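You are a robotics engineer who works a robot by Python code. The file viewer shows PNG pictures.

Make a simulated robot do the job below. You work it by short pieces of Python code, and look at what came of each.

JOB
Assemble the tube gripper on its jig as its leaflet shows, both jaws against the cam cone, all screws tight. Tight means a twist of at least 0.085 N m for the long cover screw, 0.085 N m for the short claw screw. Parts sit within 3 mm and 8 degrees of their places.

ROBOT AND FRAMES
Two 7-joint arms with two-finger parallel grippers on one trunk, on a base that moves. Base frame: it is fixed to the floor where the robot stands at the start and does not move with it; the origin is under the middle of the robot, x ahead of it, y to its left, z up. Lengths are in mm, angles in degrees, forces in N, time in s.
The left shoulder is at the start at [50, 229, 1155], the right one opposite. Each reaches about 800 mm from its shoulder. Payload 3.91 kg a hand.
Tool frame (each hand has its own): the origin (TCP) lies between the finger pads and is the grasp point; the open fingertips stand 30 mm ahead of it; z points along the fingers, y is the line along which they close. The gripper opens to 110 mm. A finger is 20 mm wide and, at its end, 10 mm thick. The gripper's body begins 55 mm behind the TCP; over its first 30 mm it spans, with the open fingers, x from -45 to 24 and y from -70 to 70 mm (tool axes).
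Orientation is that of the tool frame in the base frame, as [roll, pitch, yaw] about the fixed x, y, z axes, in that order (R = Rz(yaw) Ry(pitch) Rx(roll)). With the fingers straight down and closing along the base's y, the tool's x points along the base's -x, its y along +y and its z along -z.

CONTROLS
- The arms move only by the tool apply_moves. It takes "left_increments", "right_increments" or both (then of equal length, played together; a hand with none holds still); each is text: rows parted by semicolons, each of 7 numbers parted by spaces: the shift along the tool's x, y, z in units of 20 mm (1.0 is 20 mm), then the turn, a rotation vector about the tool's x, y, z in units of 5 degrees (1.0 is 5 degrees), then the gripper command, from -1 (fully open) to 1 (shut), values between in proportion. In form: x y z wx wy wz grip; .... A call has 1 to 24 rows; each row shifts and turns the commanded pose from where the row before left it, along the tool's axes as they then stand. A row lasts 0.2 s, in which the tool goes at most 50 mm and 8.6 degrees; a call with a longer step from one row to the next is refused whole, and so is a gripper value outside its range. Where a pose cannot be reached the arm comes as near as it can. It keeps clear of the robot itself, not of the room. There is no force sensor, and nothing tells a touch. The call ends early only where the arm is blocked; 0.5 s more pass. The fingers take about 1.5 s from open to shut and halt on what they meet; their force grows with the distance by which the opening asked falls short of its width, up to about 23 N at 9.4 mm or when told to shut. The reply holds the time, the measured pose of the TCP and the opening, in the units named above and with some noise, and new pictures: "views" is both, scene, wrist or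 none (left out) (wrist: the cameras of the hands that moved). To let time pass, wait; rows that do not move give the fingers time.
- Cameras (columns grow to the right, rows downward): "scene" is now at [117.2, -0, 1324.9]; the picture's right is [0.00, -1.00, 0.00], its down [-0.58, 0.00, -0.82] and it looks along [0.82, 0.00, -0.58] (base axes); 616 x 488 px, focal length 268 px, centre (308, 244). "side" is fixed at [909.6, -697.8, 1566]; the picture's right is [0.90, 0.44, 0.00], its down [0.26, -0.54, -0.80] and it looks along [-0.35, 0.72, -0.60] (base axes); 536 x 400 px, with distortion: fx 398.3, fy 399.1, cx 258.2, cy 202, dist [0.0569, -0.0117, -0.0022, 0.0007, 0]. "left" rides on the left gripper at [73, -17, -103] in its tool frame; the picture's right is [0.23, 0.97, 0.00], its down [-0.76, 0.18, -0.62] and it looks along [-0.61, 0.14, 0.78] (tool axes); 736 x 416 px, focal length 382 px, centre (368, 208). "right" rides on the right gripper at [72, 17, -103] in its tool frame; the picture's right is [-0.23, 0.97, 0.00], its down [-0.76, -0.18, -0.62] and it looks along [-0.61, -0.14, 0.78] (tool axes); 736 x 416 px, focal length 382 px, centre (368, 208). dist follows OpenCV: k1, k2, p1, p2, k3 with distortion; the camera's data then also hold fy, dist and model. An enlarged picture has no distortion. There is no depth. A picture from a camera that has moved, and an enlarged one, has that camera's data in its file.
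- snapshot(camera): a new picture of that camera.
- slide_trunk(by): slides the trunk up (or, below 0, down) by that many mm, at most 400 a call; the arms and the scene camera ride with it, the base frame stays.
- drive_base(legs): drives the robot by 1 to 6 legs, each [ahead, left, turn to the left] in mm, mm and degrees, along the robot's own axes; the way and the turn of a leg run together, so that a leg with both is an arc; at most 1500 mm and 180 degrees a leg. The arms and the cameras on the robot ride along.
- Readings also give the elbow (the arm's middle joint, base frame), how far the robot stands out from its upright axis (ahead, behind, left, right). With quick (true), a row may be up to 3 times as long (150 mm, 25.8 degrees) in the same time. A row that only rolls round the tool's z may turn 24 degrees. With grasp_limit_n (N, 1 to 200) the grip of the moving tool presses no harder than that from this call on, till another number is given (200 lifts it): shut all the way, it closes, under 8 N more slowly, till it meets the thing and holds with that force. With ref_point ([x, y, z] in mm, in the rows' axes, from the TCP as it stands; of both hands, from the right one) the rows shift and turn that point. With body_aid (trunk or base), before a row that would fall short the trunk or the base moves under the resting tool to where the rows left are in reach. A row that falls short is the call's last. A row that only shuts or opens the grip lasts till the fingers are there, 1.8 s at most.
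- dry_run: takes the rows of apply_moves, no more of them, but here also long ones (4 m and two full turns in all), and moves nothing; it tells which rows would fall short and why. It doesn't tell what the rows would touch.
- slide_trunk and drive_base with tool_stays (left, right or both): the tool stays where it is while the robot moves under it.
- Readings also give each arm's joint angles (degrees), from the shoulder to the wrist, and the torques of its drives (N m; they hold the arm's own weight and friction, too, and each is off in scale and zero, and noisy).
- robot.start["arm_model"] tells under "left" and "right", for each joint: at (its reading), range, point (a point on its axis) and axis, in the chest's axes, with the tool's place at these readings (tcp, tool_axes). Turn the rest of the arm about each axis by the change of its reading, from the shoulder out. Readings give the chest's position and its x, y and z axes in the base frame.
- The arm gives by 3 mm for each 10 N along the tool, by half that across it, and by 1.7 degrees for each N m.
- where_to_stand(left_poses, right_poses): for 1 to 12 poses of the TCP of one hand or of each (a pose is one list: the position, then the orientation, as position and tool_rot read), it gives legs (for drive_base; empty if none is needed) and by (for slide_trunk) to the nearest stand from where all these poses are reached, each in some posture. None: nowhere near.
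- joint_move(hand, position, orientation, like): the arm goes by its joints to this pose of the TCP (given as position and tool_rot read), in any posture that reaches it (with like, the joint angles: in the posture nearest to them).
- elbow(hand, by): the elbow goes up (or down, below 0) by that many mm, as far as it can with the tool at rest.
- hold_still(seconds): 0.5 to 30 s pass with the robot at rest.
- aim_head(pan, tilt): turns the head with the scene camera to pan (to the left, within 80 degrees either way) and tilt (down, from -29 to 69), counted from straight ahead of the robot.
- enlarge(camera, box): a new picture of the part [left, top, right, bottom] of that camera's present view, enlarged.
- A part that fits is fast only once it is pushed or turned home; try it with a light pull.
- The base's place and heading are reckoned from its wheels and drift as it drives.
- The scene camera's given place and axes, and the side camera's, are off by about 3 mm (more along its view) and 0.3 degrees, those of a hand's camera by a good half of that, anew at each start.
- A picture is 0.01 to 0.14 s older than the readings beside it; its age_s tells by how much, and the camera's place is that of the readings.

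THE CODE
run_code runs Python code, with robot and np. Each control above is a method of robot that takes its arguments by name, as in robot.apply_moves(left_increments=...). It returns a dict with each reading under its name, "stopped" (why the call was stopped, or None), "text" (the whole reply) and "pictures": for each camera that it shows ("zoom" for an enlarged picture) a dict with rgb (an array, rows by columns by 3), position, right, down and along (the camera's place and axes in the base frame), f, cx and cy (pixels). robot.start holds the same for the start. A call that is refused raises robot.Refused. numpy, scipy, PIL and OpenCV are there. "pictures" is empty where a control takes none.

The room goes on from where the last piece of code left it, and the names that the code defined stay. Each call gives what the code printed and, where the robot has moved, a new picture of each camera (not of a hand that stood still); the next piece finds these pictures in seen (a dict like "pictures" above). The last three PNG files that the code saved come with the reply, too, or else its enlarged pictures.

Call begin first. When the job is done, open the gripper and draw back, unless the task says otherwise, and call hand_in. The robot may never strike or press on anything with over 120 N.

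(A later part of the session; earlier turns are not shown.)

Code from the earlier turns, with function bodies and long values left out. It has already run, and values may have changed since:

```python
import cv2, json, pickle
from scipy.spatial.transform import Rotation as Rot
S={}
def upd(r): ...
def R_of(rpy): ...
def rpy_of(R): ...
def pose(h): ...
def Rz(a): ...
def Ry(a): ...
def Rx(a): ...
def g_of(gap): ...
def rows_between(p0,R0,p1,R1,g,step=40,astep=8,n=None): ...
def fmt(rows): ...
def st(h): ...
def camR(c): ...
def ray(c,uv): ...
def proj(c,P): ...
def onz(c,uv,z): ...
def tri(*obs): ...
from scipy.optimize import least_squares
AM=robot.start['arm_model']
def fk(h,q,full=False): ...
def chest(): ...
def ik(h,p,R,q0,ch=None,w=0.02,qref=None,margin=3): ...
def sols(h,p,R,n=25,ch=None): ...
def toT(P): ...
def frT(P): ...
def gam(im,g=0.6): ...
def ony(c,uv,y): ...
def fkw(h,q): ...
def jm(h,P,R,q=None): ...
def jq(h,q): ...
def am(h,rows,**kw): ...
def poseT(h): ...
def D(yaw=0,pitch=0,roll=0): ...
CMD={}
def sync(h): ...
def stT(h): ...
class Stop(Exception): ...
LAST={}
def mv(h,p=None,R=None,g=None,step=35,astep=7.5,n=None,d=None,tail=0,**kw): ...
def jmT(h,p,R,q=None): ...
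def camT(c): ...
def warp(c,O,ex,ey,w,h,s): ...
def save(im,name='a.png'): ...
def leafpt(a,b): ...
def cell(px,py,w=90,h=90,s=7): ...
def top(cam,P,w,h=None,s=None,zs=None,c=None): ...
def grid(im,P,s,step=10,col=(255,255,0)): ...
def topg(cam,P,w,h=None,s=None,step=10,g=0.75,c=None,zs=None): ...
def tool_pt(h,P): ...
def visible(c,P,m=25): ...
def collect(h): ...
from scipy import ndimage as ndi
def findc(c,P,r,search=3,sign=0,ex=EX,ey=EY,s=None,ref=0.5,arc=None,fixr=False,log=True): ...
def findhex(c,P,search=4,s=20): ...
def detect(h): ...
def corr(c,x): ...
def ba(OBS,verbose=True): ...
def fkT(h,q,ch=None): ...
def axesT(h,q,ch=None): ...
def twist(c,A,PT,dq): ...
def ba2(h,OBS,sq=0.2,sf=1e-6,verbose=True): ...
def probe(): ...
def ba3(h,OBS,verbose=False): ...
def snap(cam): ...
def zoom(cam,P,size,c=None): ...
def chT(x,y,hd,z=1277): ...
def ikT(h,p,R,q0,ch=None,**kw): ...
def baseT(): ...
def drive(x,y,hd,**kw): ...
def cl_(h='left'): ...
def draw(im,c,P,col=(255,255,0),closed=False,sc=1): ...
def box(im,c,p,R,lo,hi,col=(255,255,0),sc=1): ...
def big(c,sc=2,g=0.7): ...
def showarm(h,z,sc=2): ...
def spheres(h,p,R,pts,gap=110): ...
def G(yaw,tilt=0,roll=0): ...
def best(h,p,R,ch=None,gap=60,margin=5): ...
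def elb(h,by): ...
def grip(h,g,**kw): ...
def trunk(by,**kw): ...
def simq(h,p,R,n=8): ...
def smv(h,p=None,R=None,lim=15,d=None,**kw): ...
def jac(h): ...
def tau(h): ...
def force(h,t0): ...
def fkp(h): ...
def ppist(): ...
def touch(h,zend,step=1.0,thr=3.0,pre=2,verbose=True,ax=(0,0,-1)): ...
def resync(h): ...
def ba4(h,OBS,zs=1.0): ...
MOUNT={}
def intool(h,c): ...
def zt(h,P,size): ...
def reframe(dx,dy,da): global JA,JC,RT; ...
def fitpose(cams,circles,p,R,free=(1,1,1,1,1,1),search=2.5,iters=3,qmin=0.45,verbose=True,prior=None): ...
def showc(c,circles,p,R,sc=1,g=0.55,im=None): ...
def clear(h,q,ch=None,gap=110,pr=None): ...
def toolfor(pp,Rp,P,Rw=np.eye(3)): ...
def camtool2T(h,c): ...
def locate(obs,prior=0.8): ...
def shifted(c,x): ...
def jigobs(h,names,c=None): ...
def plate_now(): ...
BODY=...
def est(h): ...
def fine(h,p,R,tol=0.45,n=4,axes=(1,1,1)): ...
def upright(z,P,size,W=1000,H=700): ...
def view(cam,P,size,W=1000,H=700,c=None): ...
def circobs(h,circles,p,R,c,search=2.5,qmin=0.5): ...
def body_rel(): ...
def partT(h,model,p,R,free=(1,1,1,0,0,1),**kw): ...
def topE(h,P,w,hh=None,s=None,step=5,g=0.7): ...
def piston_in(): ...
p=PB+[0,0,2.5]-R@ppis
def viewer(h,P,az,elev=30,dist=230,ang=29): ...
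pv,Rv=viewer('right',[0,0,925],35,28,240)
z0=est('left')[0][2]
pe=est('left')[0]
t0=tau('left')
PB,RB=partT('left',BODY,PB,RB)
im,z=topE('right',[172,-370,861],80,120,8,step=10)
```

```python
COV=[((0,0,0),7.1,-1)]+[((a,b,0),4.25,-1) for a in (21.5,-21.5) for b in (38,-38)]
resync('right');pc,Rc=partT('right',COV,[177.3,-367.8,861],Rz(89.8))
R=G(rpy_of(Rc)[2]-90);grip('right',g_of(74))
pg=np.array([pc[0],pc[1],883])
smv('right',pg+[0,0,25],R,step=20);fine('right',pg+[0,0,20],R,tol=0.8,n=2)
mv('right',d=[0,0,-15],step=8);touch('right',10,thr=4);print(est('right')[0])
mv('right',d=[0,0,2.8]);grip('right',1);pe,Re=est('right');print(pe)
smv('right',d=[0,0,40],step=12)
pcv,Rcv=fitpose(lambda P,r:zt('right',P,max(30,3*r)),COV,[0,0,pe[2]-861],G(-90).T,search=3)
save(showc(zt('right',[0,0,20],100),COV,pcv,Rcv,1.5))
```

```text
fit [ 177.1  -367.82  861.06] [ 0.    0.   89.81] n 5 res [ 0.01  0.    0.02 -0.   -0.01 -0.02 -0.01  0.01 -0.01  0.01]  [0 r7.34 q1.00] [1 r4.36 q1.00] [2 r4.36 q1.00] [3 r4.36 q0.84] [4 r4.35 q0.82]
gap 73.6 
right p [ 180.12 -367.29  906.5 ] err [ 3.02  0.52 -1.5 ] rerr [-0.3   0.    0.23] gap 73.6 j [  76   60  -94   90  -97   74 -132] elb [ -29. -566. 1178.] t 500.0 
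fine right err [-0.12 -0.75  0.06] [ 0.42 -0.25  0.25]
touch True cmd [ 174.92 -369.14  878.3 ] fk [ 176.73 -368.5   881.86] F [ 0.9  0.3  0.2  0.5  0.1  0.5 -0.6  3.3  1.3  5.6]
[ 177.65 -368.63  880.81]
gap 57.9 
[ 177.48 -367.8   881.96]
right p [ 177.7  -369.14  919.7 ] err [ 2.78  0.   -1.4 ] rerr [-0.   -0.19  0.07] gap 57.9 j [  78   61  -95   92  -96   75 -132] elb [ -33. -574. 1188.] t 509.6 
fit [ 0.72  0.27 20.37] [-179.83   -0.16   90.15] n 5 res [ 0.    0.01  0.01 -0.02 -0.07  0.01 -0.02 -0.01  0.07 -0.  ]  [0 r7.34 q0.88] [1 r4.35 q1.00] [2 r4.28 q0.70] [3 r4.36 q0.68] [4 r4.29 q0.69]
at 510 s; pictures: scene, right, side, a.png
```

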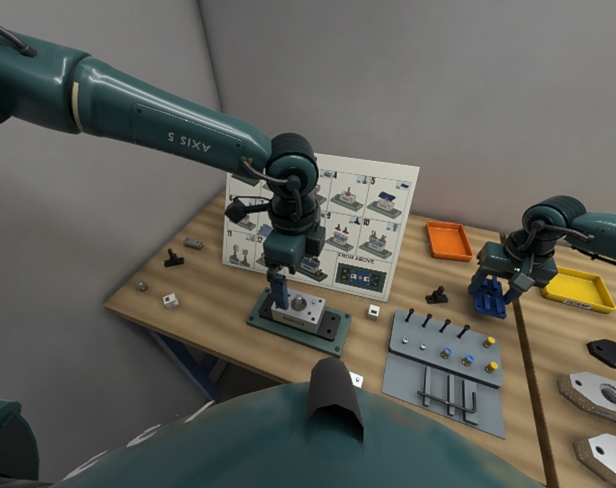

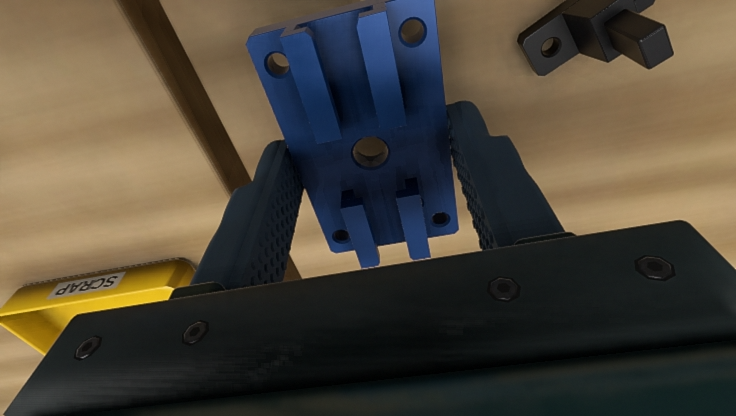

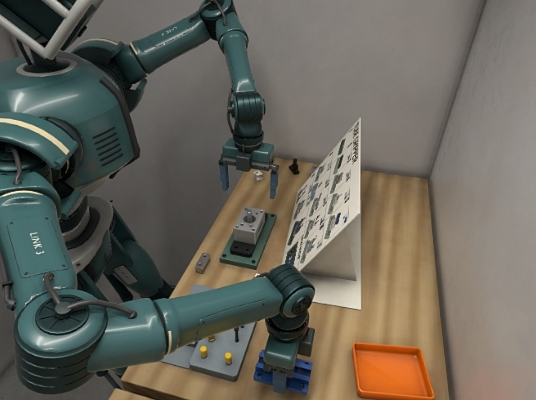

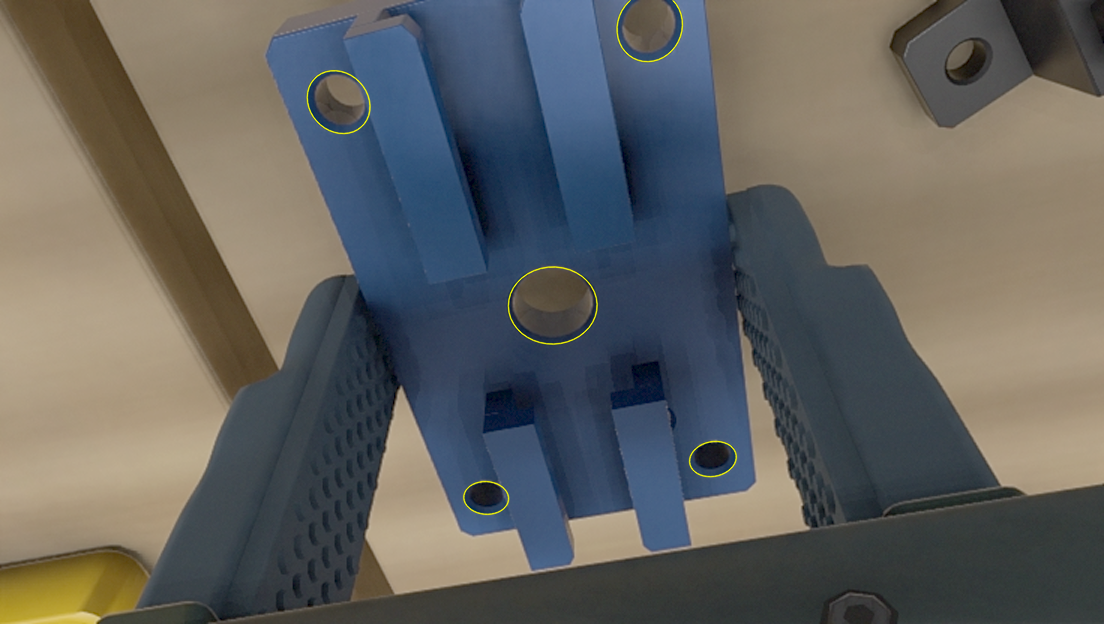

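```python
def circ(C,r,n=36,arc=(0,360),sign=0):
    th=np.radians(np.linspace(arc[0],arc[1],n,endpoint=False));P=np.array(C,float)+r*np.c_[np.cos(th),np.sin(th),0*th]
    return P,np.c_[-np.sin(th),np.cos(th),0*th]
def seg(A,B,n=None,trim=0.6):
    A=np.array(A,float);B=np.array(B,float);L=np.linalg.norm(B-A);t=(B-A)/L;n=n or max(4,int(L/0.9))
    return A+np.linspace(trim,L-trim,n)[:,None]*t,np.tile(t,(n,1))
def cat(*cs): return np.vstack([c[0] for c in cs]),np.vstack([c[1] for c in cs])
def circs(L,n=36): return cat(*[circ(C,r,n) for C,r,s in L])
def place(M,p,R): return M[0]@R.T+p,M[1]@R.T
def grads(z):
    if '_g' not in z:
        im=np.log(z['rgb'].astype(np.float32)+12);im=ndi.gaussian_filter(im,(1.1,1.1,0));gy,gx=np.gradient(im,axis=(0,1));z['_g']=(gx,gy)
    return z['_g']
def uvn(z,M):
    uv=np.atleast_2d(proj(z,M[0]));t=np.atleast_2d(proj(z,M[0]+0.05*M[1]))-uv;t/=np.linalg.norm(t,axis=1)[:,None]+1e-12
    return uv,np.c_[t[:,1],-t[:,0]]
def mmpx(z,M): return float(np.mean((M[0]-z['position'])@z['along'])/z['f'])
def coarse(z,M,search):
    gx,gy=grads(z);uv,n=uvn(z,M);m=int(search/mmpx(z,M))+1;H,W=gx.shape[:2];sc=np.zeros((2*m+1,2*m+1))
    mag=np.sqrt((gx**2+gy**2).sum(2));k=max(np.percentile(mag,93),0.01)
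    pad=lambda a:np.pad(a/(mag[...,None]+k),((m+1,m+1),(m+1,m+1),(0,0)));GX,GY=pad(gx),pad(gy)
    for (u,v),(a,b) in zip(np.round(uv-0.5).astype(int),n):
        if 0<=u<W and 0<=v<H: sc+=np.linalg.norm(GX[v+1:v+2*m+2,u+1:u+2*m+2]*a+GY[v+1:v+2*m+2,u+1:u+2*m+2]*b,axis=2)**2
    sc=ndi.gaussian_filter(sc,1.0);v,u=np.unravel_index(sc.argmax(),sc.shape);return np.array([u-m,v-m],float)
def edgeobs(z,M,shift=(0,0),rng=0.35):
    gx,gy=grads(z);uv,n=uvn(z,M);uv=uv+shift;r=max(2.5,rng/mmpx(z,M));ts=np.arange(-r,r+.01,0.25);H,W=gx.shape[:2]
    U=uv[:,:1]+n[:,:1]*ts-0.5;V=uv[:,1:]+n[:,1:]*ts-0.5
    g=np.sqrt(sum((ndi.map_coordinates(gx[...,k],[V,U],order=1)*n[:,:1]+ndi.map_coordinates(gy[...,k],[V,U],order=1)*n[:,1:])**2 for k in range(3)))
    i=g.argmax(1);gm=g.max(1);ok=(i>0)&(i<len(ts)-1)&(uv[:,0]>3)&(uv[:,0]<W-3)&(uv[:,1]>3)&(uv[:,1]<H-3)
    w=np.clip(gm/0.04,0,1)*ok;return uv+n*ts[i][:,None],n,w
def efit(pairs,p,R,free=(1,1,1,0,0,0),search=3,prior=(1.5,1.5),rng=0.35,iters=3,verbose=True):
    "pairs: (picture, model in part frame). returns the part's pose"
    p0=np.array(p,float);R0=R;free=np.array(free,bool);x=np.zeros(free.sum());sg=np.r_[[prior[0]]*3,[prior[1]]*3][free] if len(prior)==2 else np.array(prior)[free]
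    def mk(x):
        y=np.zeros(6);y[free]=x;return p0+y[:3],Rot.from_rotvec(np.radians(y[3:])).as_matrix()@R0
    for it in range(iters):
        pp,RR=mk(x);ob=[]
        for z,M in pairs:
            Mw=place(M,pp,RR);sh=coarse(z,Mw,search) if it==0 and search>0 else (0,0)
            ob.append((z,M,*edgeobs(z,Mw,sh,rng),mmpx(z,Mw)))
        def res(x,raw=False):
            pp,RR=mk(x);out=np.concatenate([w*((proj(z,M[0]@RR.T+pp)-uv)*n).sum(1)*k for z,M,uv,n,w,k in ob])
            return out if raw else np.r_[out/0.12,x/sg]
        x=least_squares(res,x,loss='linear' if it==0 and search>0 else 'soft_l1').x
        x=least_squares(res,x,loss='soft_l1',f_scale=0.6).x
    e=res(x,True);w=np.concatenate([o[4] for o in ob]);q=float(((np.abs(e)<0.12)&(w>0.3)).mean())
    pp,RR=mk(x)
    if verbose: print('efit',pp,rpy_of(RR),'q %.2f'%q)
    LAST['q']=q;return pp,RR
def dots(im,z,M,col=(255,255,0),sc=1):
    for u,v in np.atleast_2d(proj(z,M[0]))*sc-0.5: cv2.circle(im,(int(round(u*16)),int(round(v*16))),14,col,-1,cv2.LINE_AA,4)
    return im
def anchor(z,M,search=5,verbose=False):
    "shift the picture's camera so that the world model M fits"
    p,_=efit([(z,M)],np.zeros(3),np.eye(3),search=search,prior=(1.5,1),verbose=verbose);z=shifted(z,-p);z['shift']=-p;z['q']=LAST['q'];return z
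PB=np.array([-1.4,-0.3,919.8]);RB=Rz(0.45)
pv,Rv=viewer('left',[0,0,935],-12,25,250);print(pv)
smv('left',[-40,60,1040],G(150));smv('left',[-70,50,1030],G(40,10));smv('left',pv,Rv)
p,R=toolfor(pcv,Rcv,PB+[0,0,10.5+28],RB);print(p)
smv('right',[150,-330,1020],G(-20),step=20);smv('right',[20,-150,1020],G(-70),step=20);smv('right',p+[0,0,25],R,step=20);smv('right',p,R,step=10);fine('right',p,R)
save(gam(view('left',[0,0,940],75,1200,700)['rgb']))
```

```text
[-100.88   38.92  999.52]
left p [ -39.33   59.75 1038.6 ] err [ 0.67 -0.25 -1.4 ] rerr [-0.12  0.19 -0.05] gap 109.9 j [ 111   36 -112  118  -79   74   32] elb [-190.  305. 1307.] t 513.4 
left p [ -69.74   50.01 1028.3 ] err [ 0.26  0.01 -1.7 ] rerr [-0.33  0.24 -0.27] gap 109.9 j [ 110   35 -112  130  -92   76  -63] elb [-189.  302. 1308.] t 516.9 
REFUSE [ 119.   34. -137.  143. -136.   50.  -83.] 33.2 {'leaf': (175, 'fing'), 'wallL': (70, 'upper'), 'wallB': (492, 'fing'), 'other': (298, 'cam/upper')}
Traceback (most recent call last):
  File "code96", line 59, in <module>
    smv('left',[-40,60,1040],G(150));smv('left',[-70,50,1030],G(40,10));smv('left',pv,Rv)
                                                                        ~~~^^^^^^^^^^^^^^
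  File "code45", line 15, in smv
    print('REFUSE',np.round(q),round(e,1),c);raise Stop()
                                             ^^^^^^^^^^^^
Stop
at 517 s; pictures: scene, left, side
```

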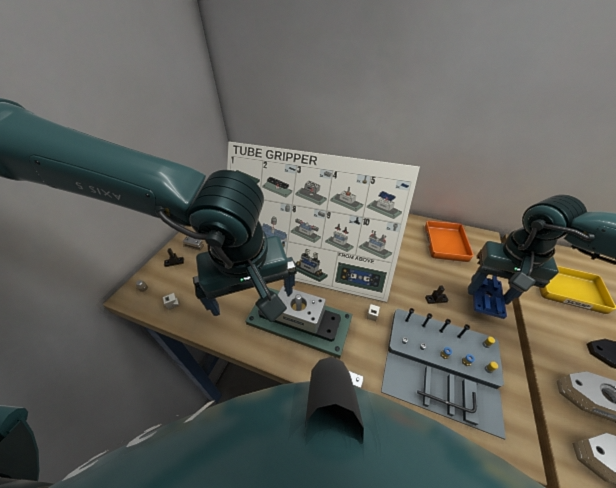

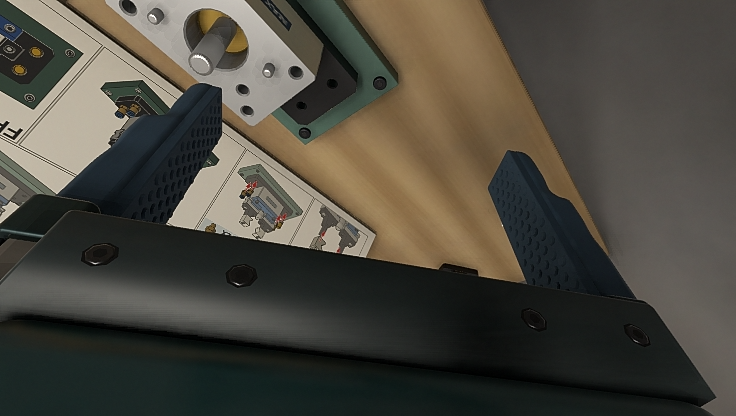

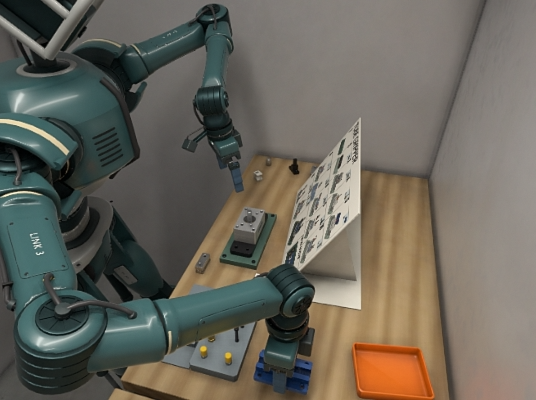

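```python
def findview(h,P,azs,elevs=(20,28,35),dists=(220,250,280),angs=(29,36),lim=25,show=4):
    out=[];q0=np.array(S[h+'_joint angles'],float);rg=np.array(AM[h]['range'])
    for az in azs:
      for el in elevs:
        for ds in dists:
          for an in angs:
            p,R=viewer(h,P,az,el,ds,an)
            if (p+R@[0,0,30])[2]-abs(R[2,0])*10<935: continue
            q,e,pts=ikT(h,p,R,q0,w=0.02,margin=4)
            if e>1: continue
            c=clear(h,q,gap=S[h+'_finger_gap']);m=min(v[0] for v in c.values())
            if m>=lim: out.append((azs.index(az)*10+el*0.5+ds*0.08-min(m,50)*0.2,(az,el,ds,an),m,np.round(q)))
    out.sort(key=lambda x:x[0])
    for o in out[:show]: print(o[1:])
    return viewer(h,P,*out[0][1])
smv('left',[-70,140,1040],G(0,10))
p,R=toolfor(pcv,Rcv,PB+[0,0,10.5+28],RB);print(p)
smv('right',[150,-330,1020],G(-20),step=20);smv('right',[20,-150,1020],G(-70),step=20);smv('right',p+[0,0,25],R,step=20);smv('right',p,R,step=10);fine('right',p,R)
pv,Rv=findview('left',[0,0,935],[-10,-25,-40])
smv('left',pv,Rv)
save(gam(view('left',[0,0,940],75,1200,700)['rgb']))
```

```text
left p [ -69.25  140.77 1038.1 ] err [ 0.75  0.77 -1.9 ] rerr [-0.59  0.2  -0.06] gap 109.9 j [ 113   58 -115  131  -93   72 -124] elb [-291.  364. 1284.] t 518.5 
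    {'leaf': (202, 'fing'), 'wallL': (15, 'upper'), 'wallB': (502, 'back'), 'other': (348, 'upper/upper')}
[ -1.72  -0.97 978.67]
right p [ 152.19 -328.42 1017.9 ] err [ 2.19  1.58 -2.1 ] rerr [-0.22 -0.03 -0.15] gap 57.9 j [  87   61  -88  102  -91   90 -103] elb [ -28. -570. 1209.] t 520.2 
right p [  21.4 -148.9 1019.8] err [ 1.4  1.1 -0.2] rerr [-0.19 -0.07 -0.15] gap 57.9 j [ 89  35 -90 116 -91  90 -13] elb [  38. -447. 1210.] t 523.2 
right p [   0.99    1.99 1002.  ] err [ 2.71  2.96 -1.67] rerr [-0.03 -0.14  0.05] gap 57.9 j [ 87   7 -90  93 -93  90  11] elb [  42. -297. 1194.] t 525.3 
    {'leaf': (107, 'fing'), 'wallL': (331, 'cam'), 'wallB': (369, 'upper'), 'other': (35, 'cam/back')}
right p [  1.58  -0.03 976.8 ] err [ 3.3   0.94 -1.87] rerr [-0.03 -0.14  0.05] gap 57.9 j [ 85   7 -92  93 -96  88  11] elb [  42. -297. 1183.] t 526.3 
    {'leaf': (95, 'fing'), 'wallL': (334, 'cam'), 'wallB': (370, 'upper'), 'other': (39, 'cam/back')}
fine right err [ 1.52  0.32 -0.35] [-0.11  0.16 -0.2 ]
Traceback (most recent call last):
  File "code97", line 19, in <module>
    pv,Rv=findview('left',[0,0,935],[-10,-25,-40])
          ~~~~~~~~^^^^^^^^^^^^^^^^^^^^^^^^^^^^^^^^
  File "code97", line 15, in findview
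    return viewer(h,P,*out[0][1])
                       ~~~^^^
IndexError: list index out of range
at 529 s; pictures: scene, right, left, side
```

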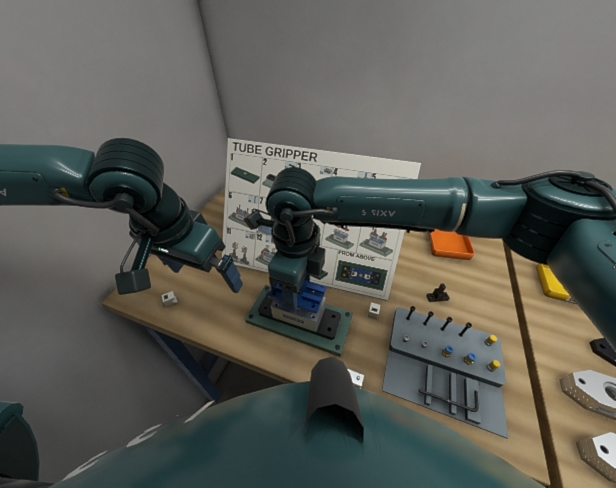

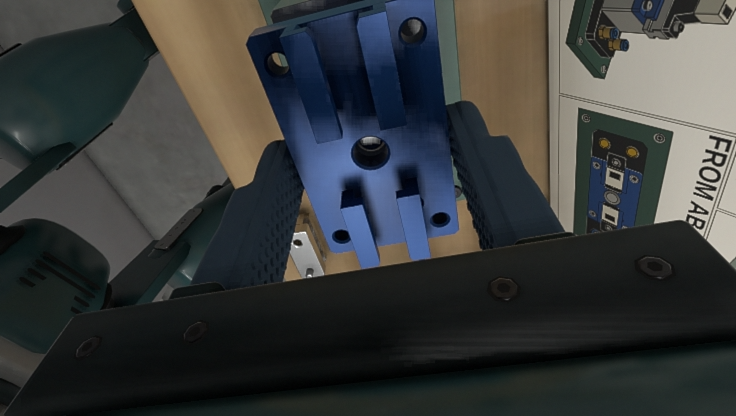

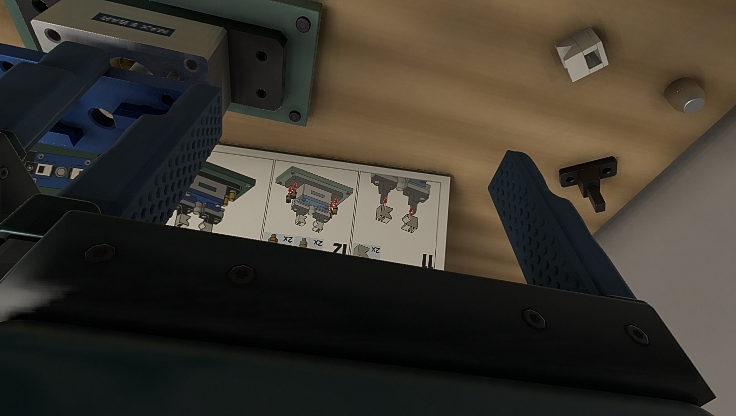

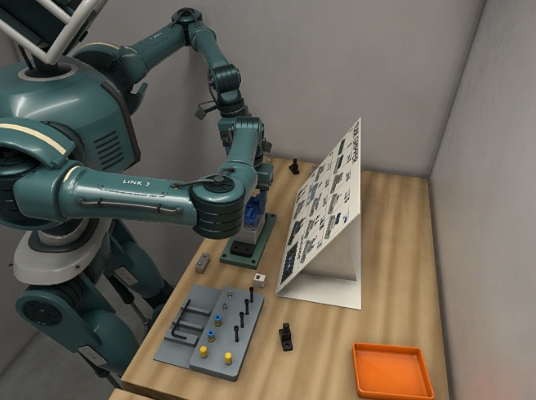

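```python
elb('left',50)
def rect(hx,hy,z,sides='fblr'):
    d={'f':((-hx,-hy+2,z),(-hx,hy-2,z)),'b':((hx,-hy+2,z),(hx,hy-2,z)),'l':((-hx+2,hy,z),(hx-2,hy,z)),'r':((-hx+2,-hy,z),(hx-2,-hy,z))}
    return cat(*[seg(*d[k]) for k in sides])
pe,Re=est('right');Pc=pe+Re@pcv;Rw=Re@Rcv;print('kin',Pc-PB,rpy_of(Rw))
zl=zoom('left',[-15,0,935],95);zs=zoom('scene',[-10,-10,930],110)
Mb_l=place(cat(circs([BODY[3],BODY[4]]),rect(29,47.5,0,'f')),PB,RB)
Mb_s=place(cat(circs([BODY[3],BODY[4]]),rect(29,47.5,0,'fr')),PB,RB)
zl=anchor(zl,Mb_l,verbose=True);zs=anchor(zs,Mb_s,verbose=True)
Mc_l=cat(circs([COV[0],COV[3],COV[4]]));Mc_s=cat(circs([COV[2],COV[3],COV[4]]),rect(29,47.5,0,'r'))
P2,R2=efit([(zl,Mc_l),(zs,Mc_s)],Pc,Rw);print('cover rel body',P2-PB)
a=upright(zl,[-15,0,935],75,900,600);b=upright(zs,[-10,-10,935],90,700,600)
ia=dots(dots(big(a,1),a,Mb_l,(0,255,0)),a,place(Mc_l,P2,R2));ib=dots(dots(big(b,1),b,Mb_s,(0,255,0)),b,place(Mc_s,P2,R2));save(np.hstack([ia,ib]))
```

```text
elbow {} None
left p [ -69.09  140.54 1038.4 ] err [ 0.91  0.54 -1.6 ] rerr [-0.39 -0.1  -0.42] gap 109.9 j [ 128   53 -132  131  -87   63 -125] elb [-289.  351. 1330.] t 529.6 
{'leaf': (202, 'fing'), 'wallL': (30, 'upper'), 'wallB': (502, 'back'), 'other': (38, 'back/cam')}
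kin [ 0.47  0.55 39.19] [-0.1   0.12  0.25]
efit [-0.63  0.57  0.12] [0. 0. 0.] q 0.86
efit [ 2.91  0.44 -3.18] [0. 0. 0.] q 0.49
efit [ -2.23  -0.09 958.66] [-0.1   0.12  0.25] q 0.34
cover rel body [-0.83  0.21 38.86]
at 530 s; pictures: scene, side, a.png
```

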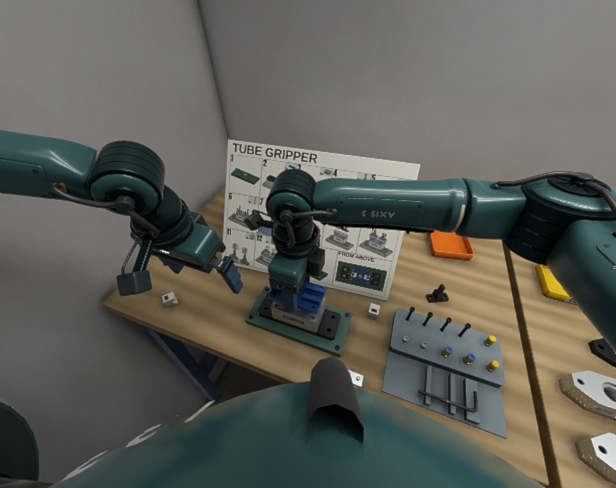

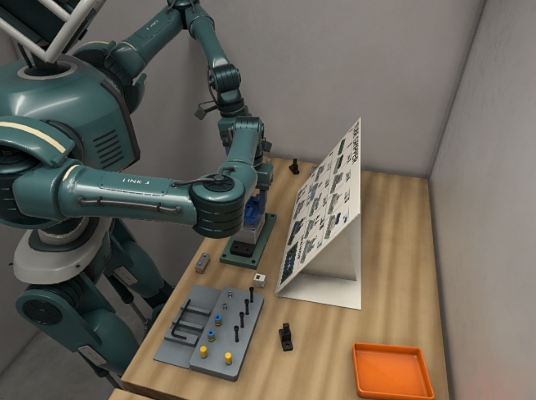

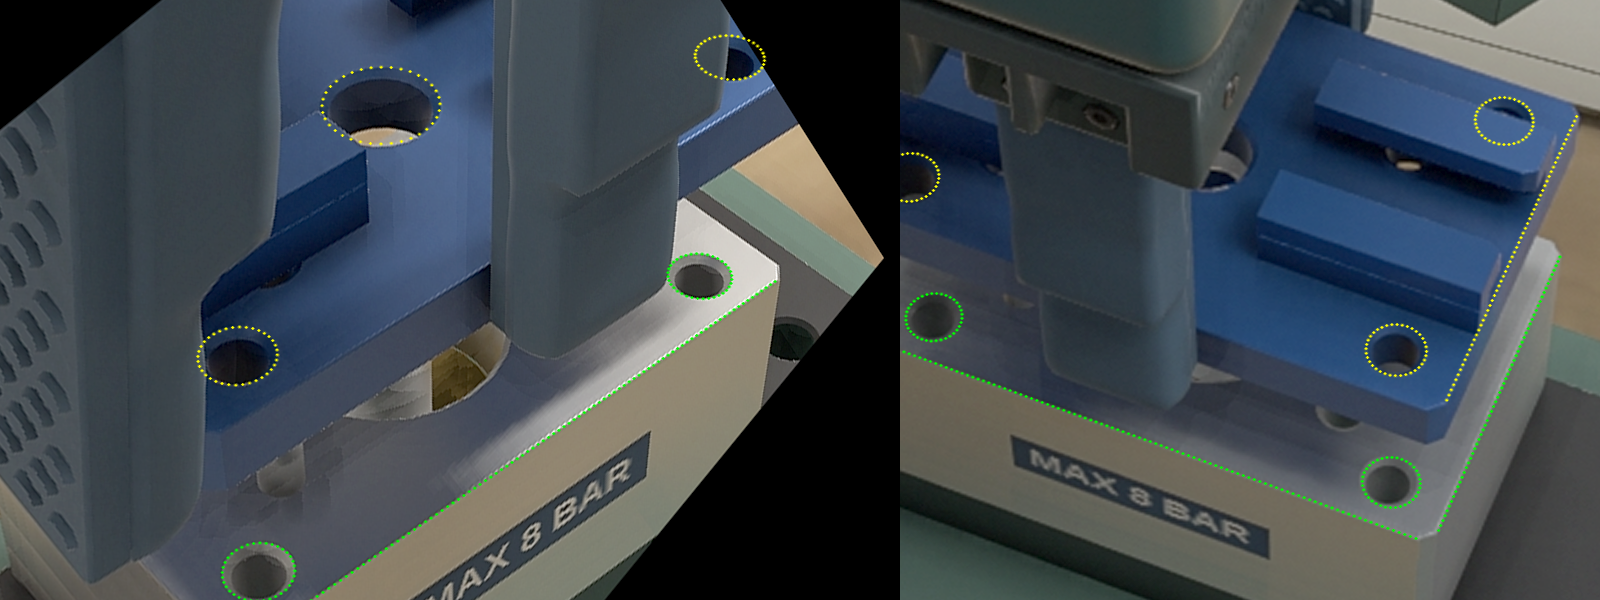

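```python
mv('right',CMD['right'][0]+[0.8,-0.2,0],Rz(0.15)@CMD['right'][1],tail=1)
z0=est('right')[0][2]
touch('right',33,step=1.25,thr=8);print('travel',z0-est('right')[0][2]);stT('right')
save(np.hstack([gam(view('left',[-15,0,930],75,900,600)['rgb']),gam(view('scene',[-10,-10,930],90,700,600)['rgb'])]))
```

```text
touch True cmd [ -3.58  -2.3  947.72] fk [ -0.87  -0.47 950.62] F [-0.4 -0.1 -0.3 -0.7 -1.3  1.2  0.2  0.3  0.7 -0.1 -1.7 -0.4  1.2  1.  -0.4 -0.1  0.7 -0.9  2.  -0.4  0.2  0.2  0.3  2.1  6.6  8.9]
travel 27.766055900351148
right p [ -1.08  -1.43 951.7 ] err [2.51 0.87 3.98] rerr [-0.32 -0.34  0.19] gap 57.9 j [ 82   7 -95  92 -98  85  11] elb [  41. -298. 1174.] t 542.2
at 542 s; pictures: scene, right, side, a.png
```

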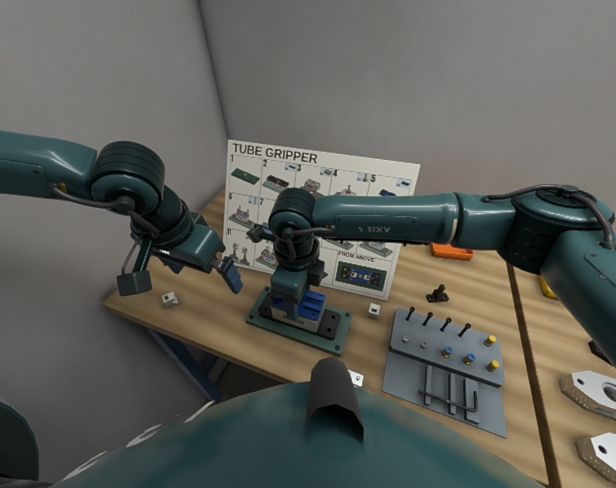

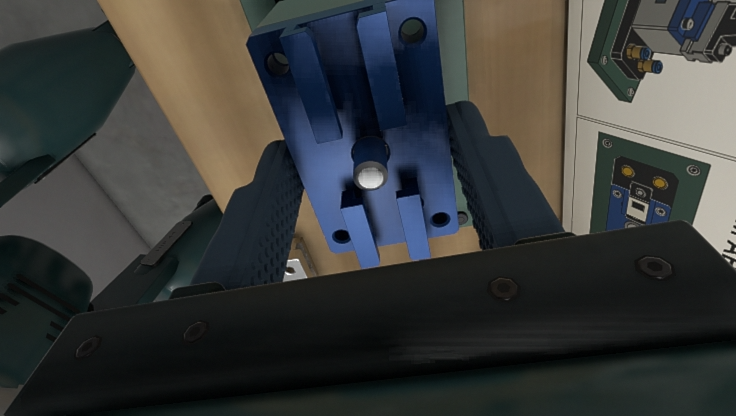

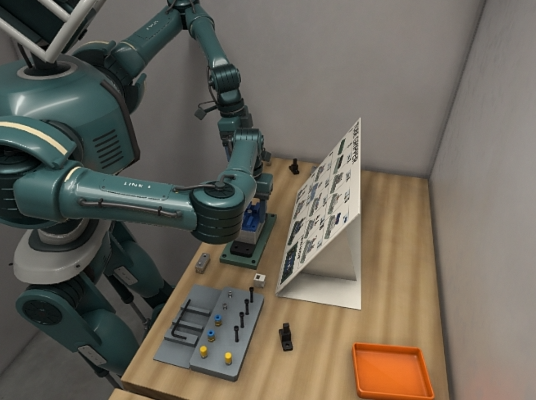

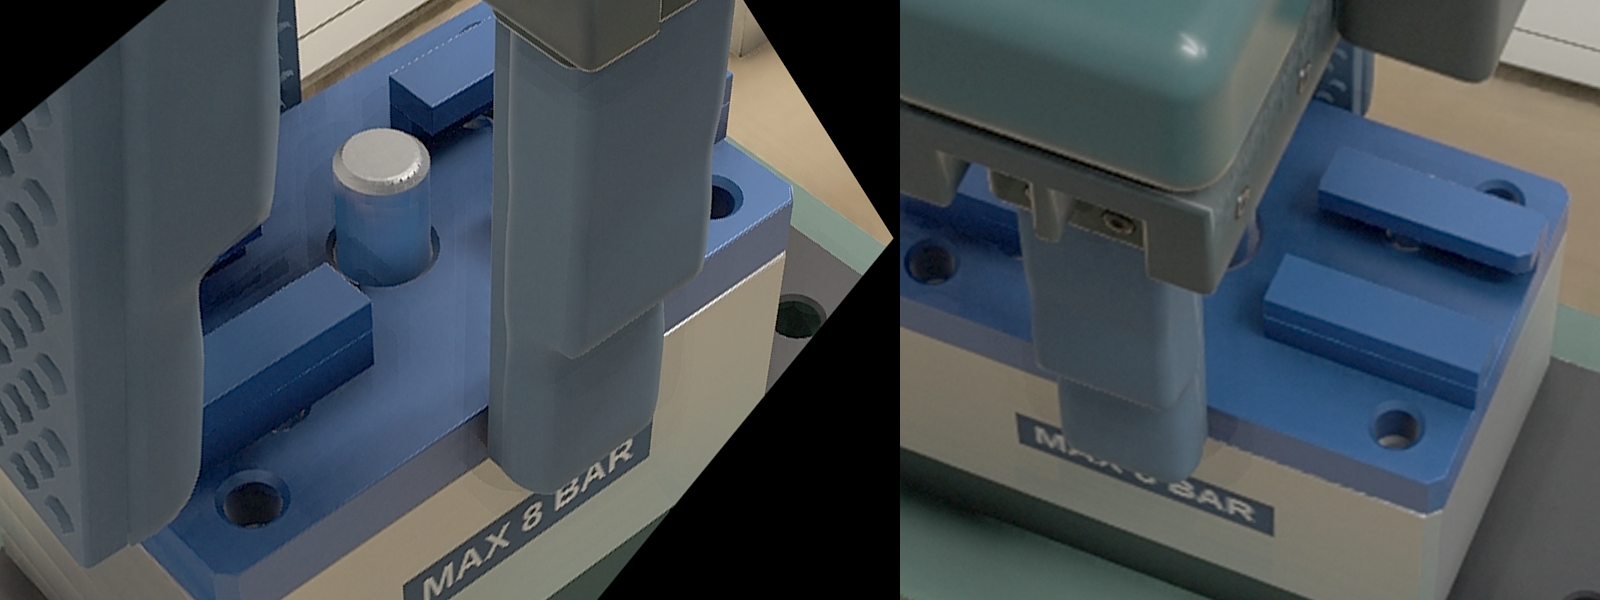

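```python
COV=[((0,0,0),7.34,-1)]+[((a,b,0),4.36,-1) for a in (21.5,-21.5) for b in (38,-38)]
mv('right',d=[0,0,3]);grip('right',g_of(76));smv('right',d=[0,0,55],step=15)
upd(robot.hold_still(seconds=0.5));resync('right')
PCr,RCr=partT('right',COV[1:],PB+[0,0,10.5],RB)
smv('right',[20,-150,1030],G(-50));grip('right',-1);smv('right',[10,-280,1000],G(0))
im,z=topE('right',[55,-285,865],220,130,5.5,step=10);save(im,'a.png')
smv('right',[-55,-280,985],G(0))
im,z=topE('right',[-40,-295,868],150,100,8,step=10);save(im,'b.png')
save(gam(view('side',[30,-280,880],110,1300,700)['rgb']),'c.png')
```

```text
gap 75.9 
right p [   0.01   -2.21 1006.6 ] err [3.6  0.09 0.88] rerr [-0.22 -0.24  0.18] gap 75.9 j [ 87   7 -90  94 -93  90  11] elb [  41. -297. 1201.] t 545.1 
    {'leaf': (104, 'fing'), 'wallL': (335, 'cam'), 'wallB': (370, 'upper'), 'other': (35, 'cam/back')}
fit [ -0.29  -0.44 930.53] [0.   0.   0.71] n 3 res [ 0.   -0.    0.    0.   -0.01  0.  ]  [1 r4.36 q0.96] [2 r4.36 q0.89] [3 r4.33 q1.00]
right p [  19.98 -150.8  1030.4 ] err [-0.02 -0.8   0.4 ] rerr [-0.04 -0.42  0.15] gap 75.9 j [ 89  36 -88 117 -91  91 -33] elb [  36. -450. 1211.] t 547.3 
gap 109.7 
right p [  10.09 -282.18  998.4 ] err [ 0.09 -2.18 -1.6 ] rerr [ 0.1  -0.   -0.05] gap 109.7 j [ 86  63 -92 132 -95  87 -95] elb [ -36. -579. 1203.] t 550.5 
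REFUSE [ 85.  63. -96. 143. -99.  86. -84.] 3.1 {'leaf': (154, 'fing'), 'wallL': (644, 'fing'), 'wallB': (419, 'back'), 'other': (278, 'fing/fing')}
Traceback (most recent call last):
  File "code100", line 7, in <module>
    smv('right',[-55,-280,985],G(0))
    ~~~^^^^^^^^^^^^^^^^^^^^^^^^^^^^^
  File "code45", line 15, in smv
    print('REFUSE',np.round(q),round(e,1),c);raise Stop()
                                             ^^^^^^^^^^^^
Stop
at 551 s; pictures: scene, right, side, a.png
```

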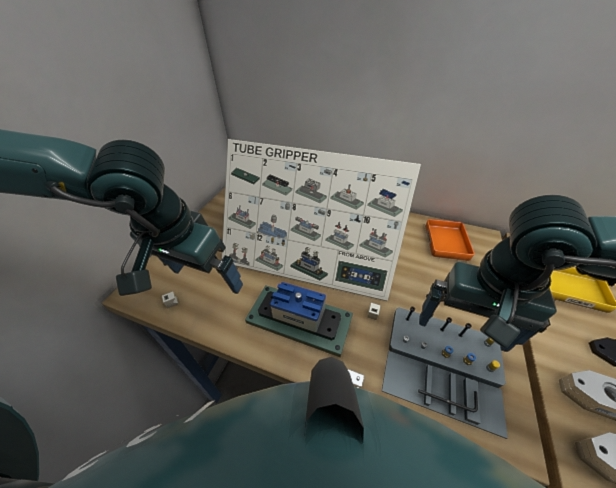

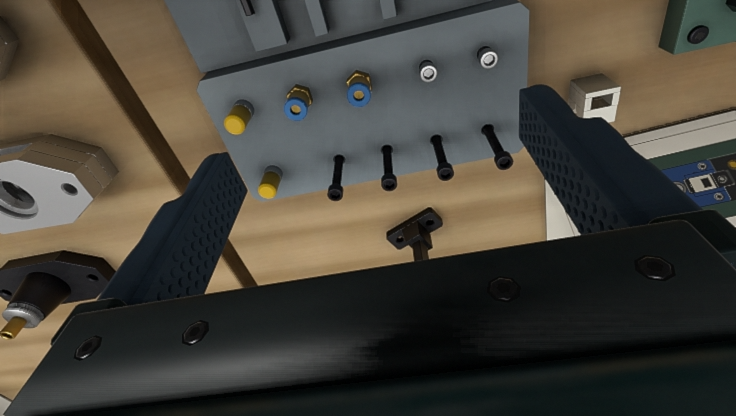

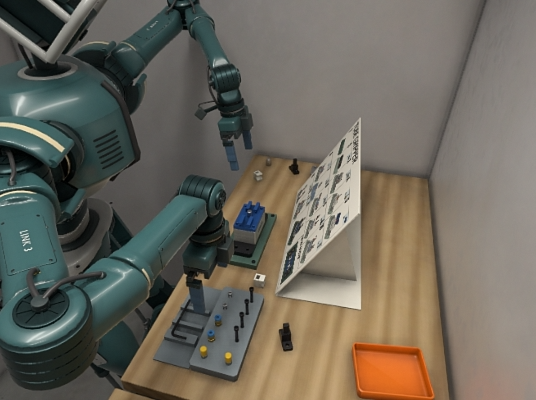

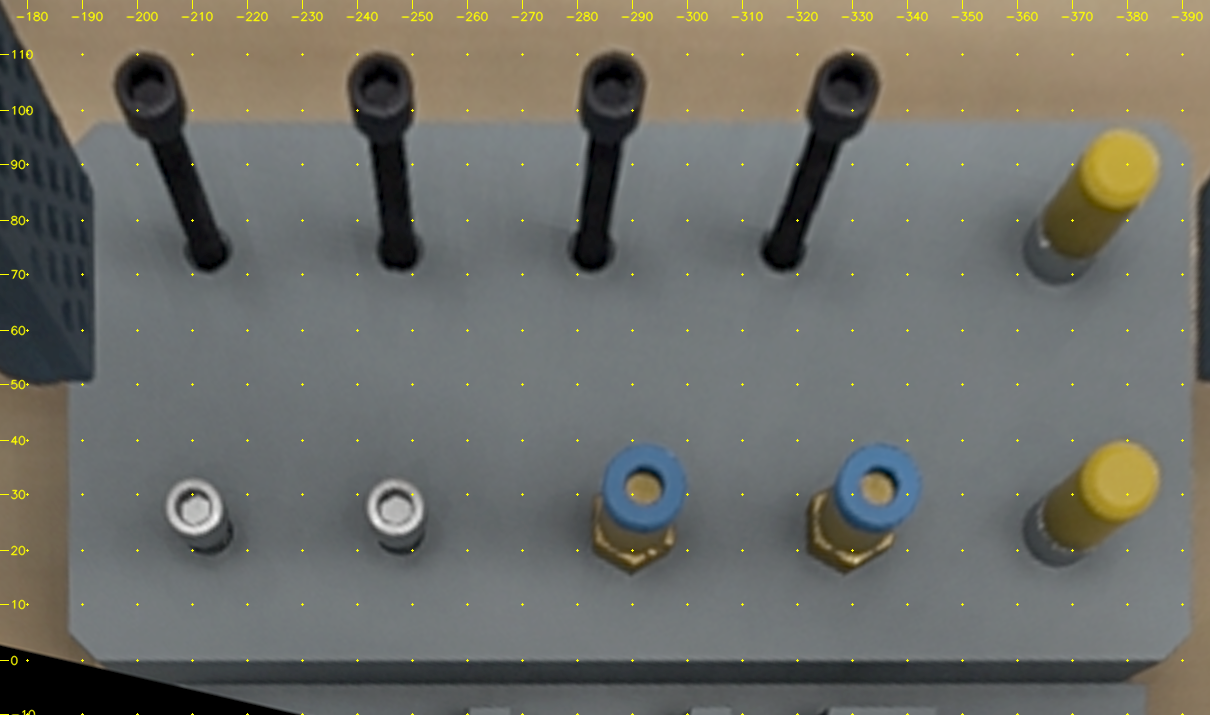

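```python
def camE(h):
    pe,Re=est(h);c=snap(h);return shifted(c,pe-camtool2T(h,c)[0]),pe-camtool2T(h,c)[0]
def zoomE(h,P,size,cx=None):
    c,x=cx or camE(h);return shifted(zoom(h,P,size,c),x)
grip('right',g_of(26))
smv('right',[70,-213,975],G(0));z1=zoomE('right',[74,-213,895],60)
im=topg('right',[74,-213,907],36,36,18,step=5,g=0.55,c=z1)
a=findc(z1,[74,-213,907],4.95,3,0);print(a)
smv('right',[70,-213,965],G(-90));z2=zoomE('right',[74,-213,895],60)
b=findc(z2,[74,-213,907],4.95,3,0);print(b)
print(tri((z1,proj(z1,a[0])),(z2,proj(z2,b[0]))))
save(np.hstack([im,topg('right',[74,-213,907],36,36,18,step=5,g=0.55,c=z2)]))
save(gam(view('side',[74,-230,885],50,900,700)['rgb'],0.6),'b.png')
```

```text
gap 25.4 
right p [  69.11 -213.62  975.4 ] err [-0.89 -0.62  0.4 ] rerr [-0.    0.   -0.05] gap 25.4 j [ 84  47 -92 114 -97  86 -97] elb [  14. -506. 1192.] t 553.5 
(array([  73.19, -214.71,  907.  ]), np.float64(4.959297496402884), 0.7222222222222222)
right p [  69.66 -213.4   965.6 ] err [-0.34 -0.4   0.6 ] rerr [ 0.    0.   -0.45] gap 25.4 j [ 81  47 -90 113 -99  86  -7] elb [  11. -510. 1180.] t 556.3 
(array([  70.58, -215.19,  907.  ]), np.float64(5.051452874782584), 0.4444444444444444)
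(array([  71.2 , -213.9 ,  910.77]), [0.49, 0.49])
at 556 s; pictures: scene, right, side, a.png, b.png
```

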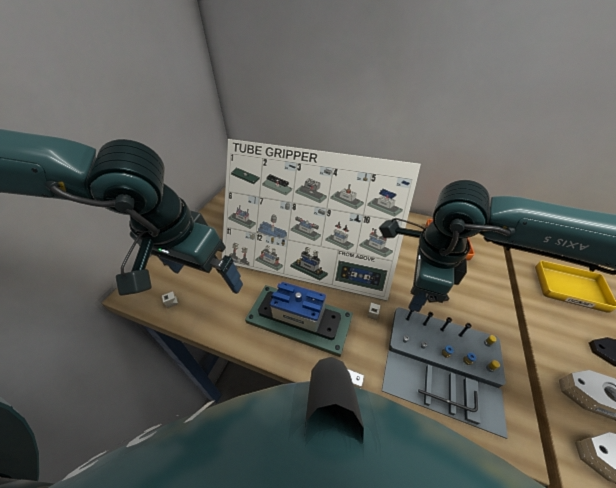

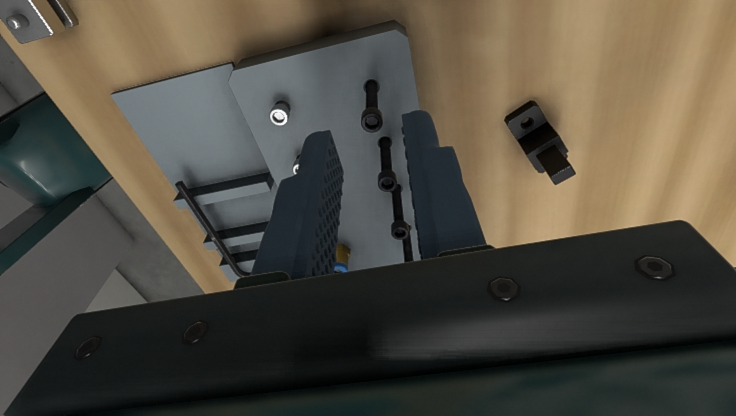

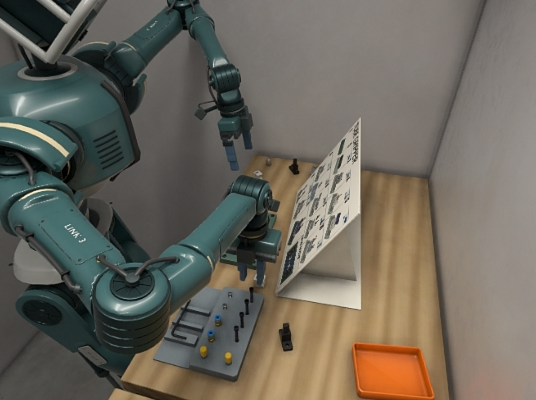

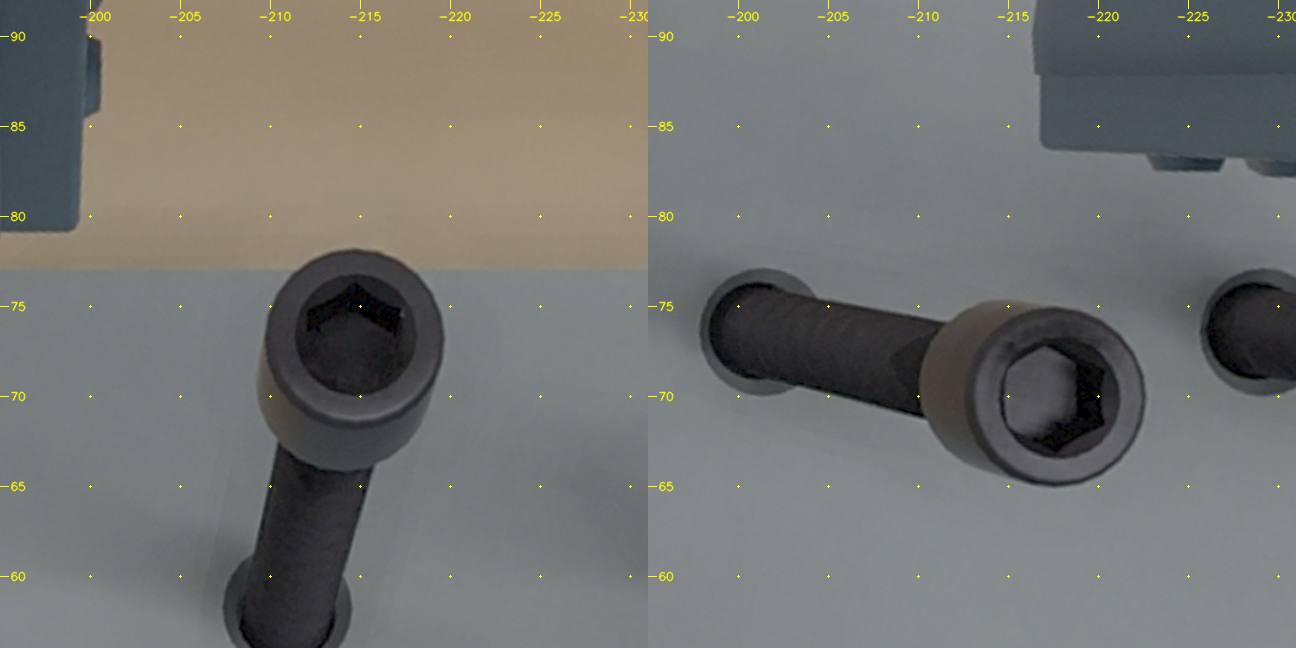

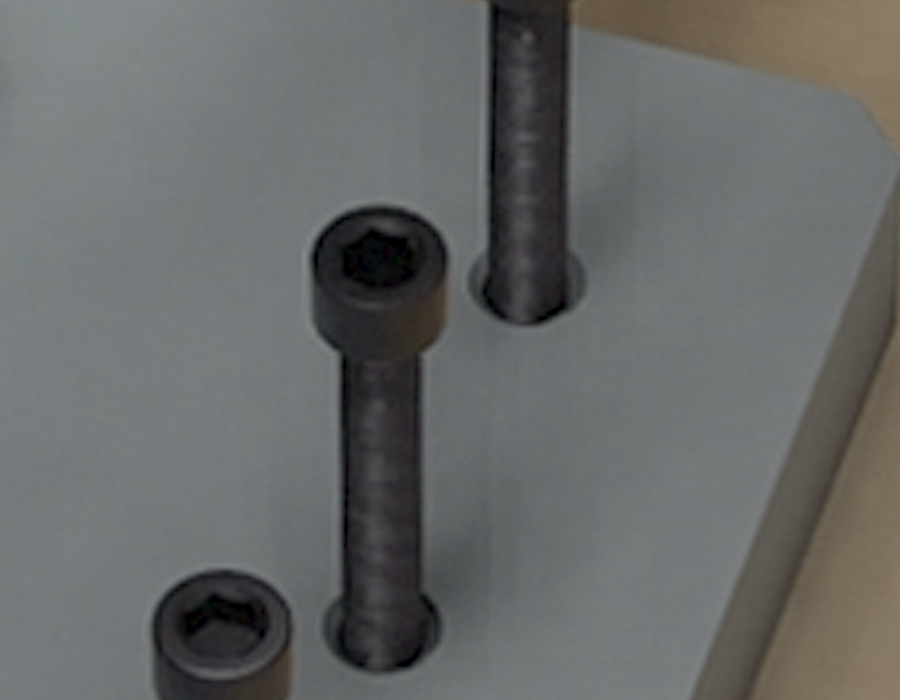

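```python
HEAD=cat(circ([0,0,0],3.2,40),circ([0,0,-0.3],4.8,40))
ph,_=efit([(z1,HEAD),(z2,HEAD)],[70.4,-214.1,914],np.eye(3),search=1.5)
def pick_screw(P,yaw,off=5,depth=6.5,lift=75,gap=24):
    h='right';R=G(yaw);grip(h,g_of(gap))
    pg=np.array(P,float)-R@[-off,0,0]+[0,0,30-depth]
    smv(h,pg+[0,0,30],R,step=25);mv(h,d=[0,0,-20],step=10);fine(h,pg+[0,0,10],R,tol=0.6,n=2)
    z=zoomE(h,P,30);P2,_=efit([(z,HEAD)],P,np.eye(3),free=(1,1,0,0,0,0),search=3)
    pg=P2-R@[-off,0,0]+[0,0,30-depth]
    e=pg-est(h)[0];mv(h,d=e,step=6,tail=1);print('at',est(h)[0]-pg)
    grip(h,1);pe,Re=est(h);mv(h,d=[0,0,24],step=6);smv(h,d=[0,0,lift-24],step=17)
    return (P2-pe)@Re
hd=pick_screw(ph,0);print('head in tool',hd)
z=zt('right',[-5,0,55],75);save(big(z,1.6,0.55),'a.png')
pe,Re=est('right');P=pe+Re@[-5,0,55]
save(np.hstack([gam(view('side',P,80,500,800)['rgb'],0.6),gam(view('scene',P,80,500,800)['rgb'],0.6)]),'b.png')
```

```text
efit [  70.61 -214.36  914.06] [0. 0. 0.] q 0.54
gap 23.7 
right p [  65.97 -214.94  968.3 ] err [ 0.36 -0.58  0.74] rerr [ 0.1  -0.2  -0.05] gap 23.7 j [ 84  47 -94 114 -98  84 -96] elb [  13. -510. 1190.] t 560.6 
fine right err [0.25 0.07 0.37] [ 0.08 -0.03 -0.17]
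efit [  69.36 -214.32  914.06] [0. 0. 0.] q 0.93
at [ 1.59 -0.08 -0.2 ]
gap 8.5 
right p [  65.34 -214.43 1013.8 ] err [ 1.23 -0.05  1.61] rerr [ 0.2  -0.   -0.15] gap 8.5 j [ 88  48 -90 116 -92  89 -96] elb [  11. -512. 1208.] t 565.7 
head in tool [-3.53  0.12 23.28]
at 566 s; pictures: scene, right, side, a.png, b.png
```

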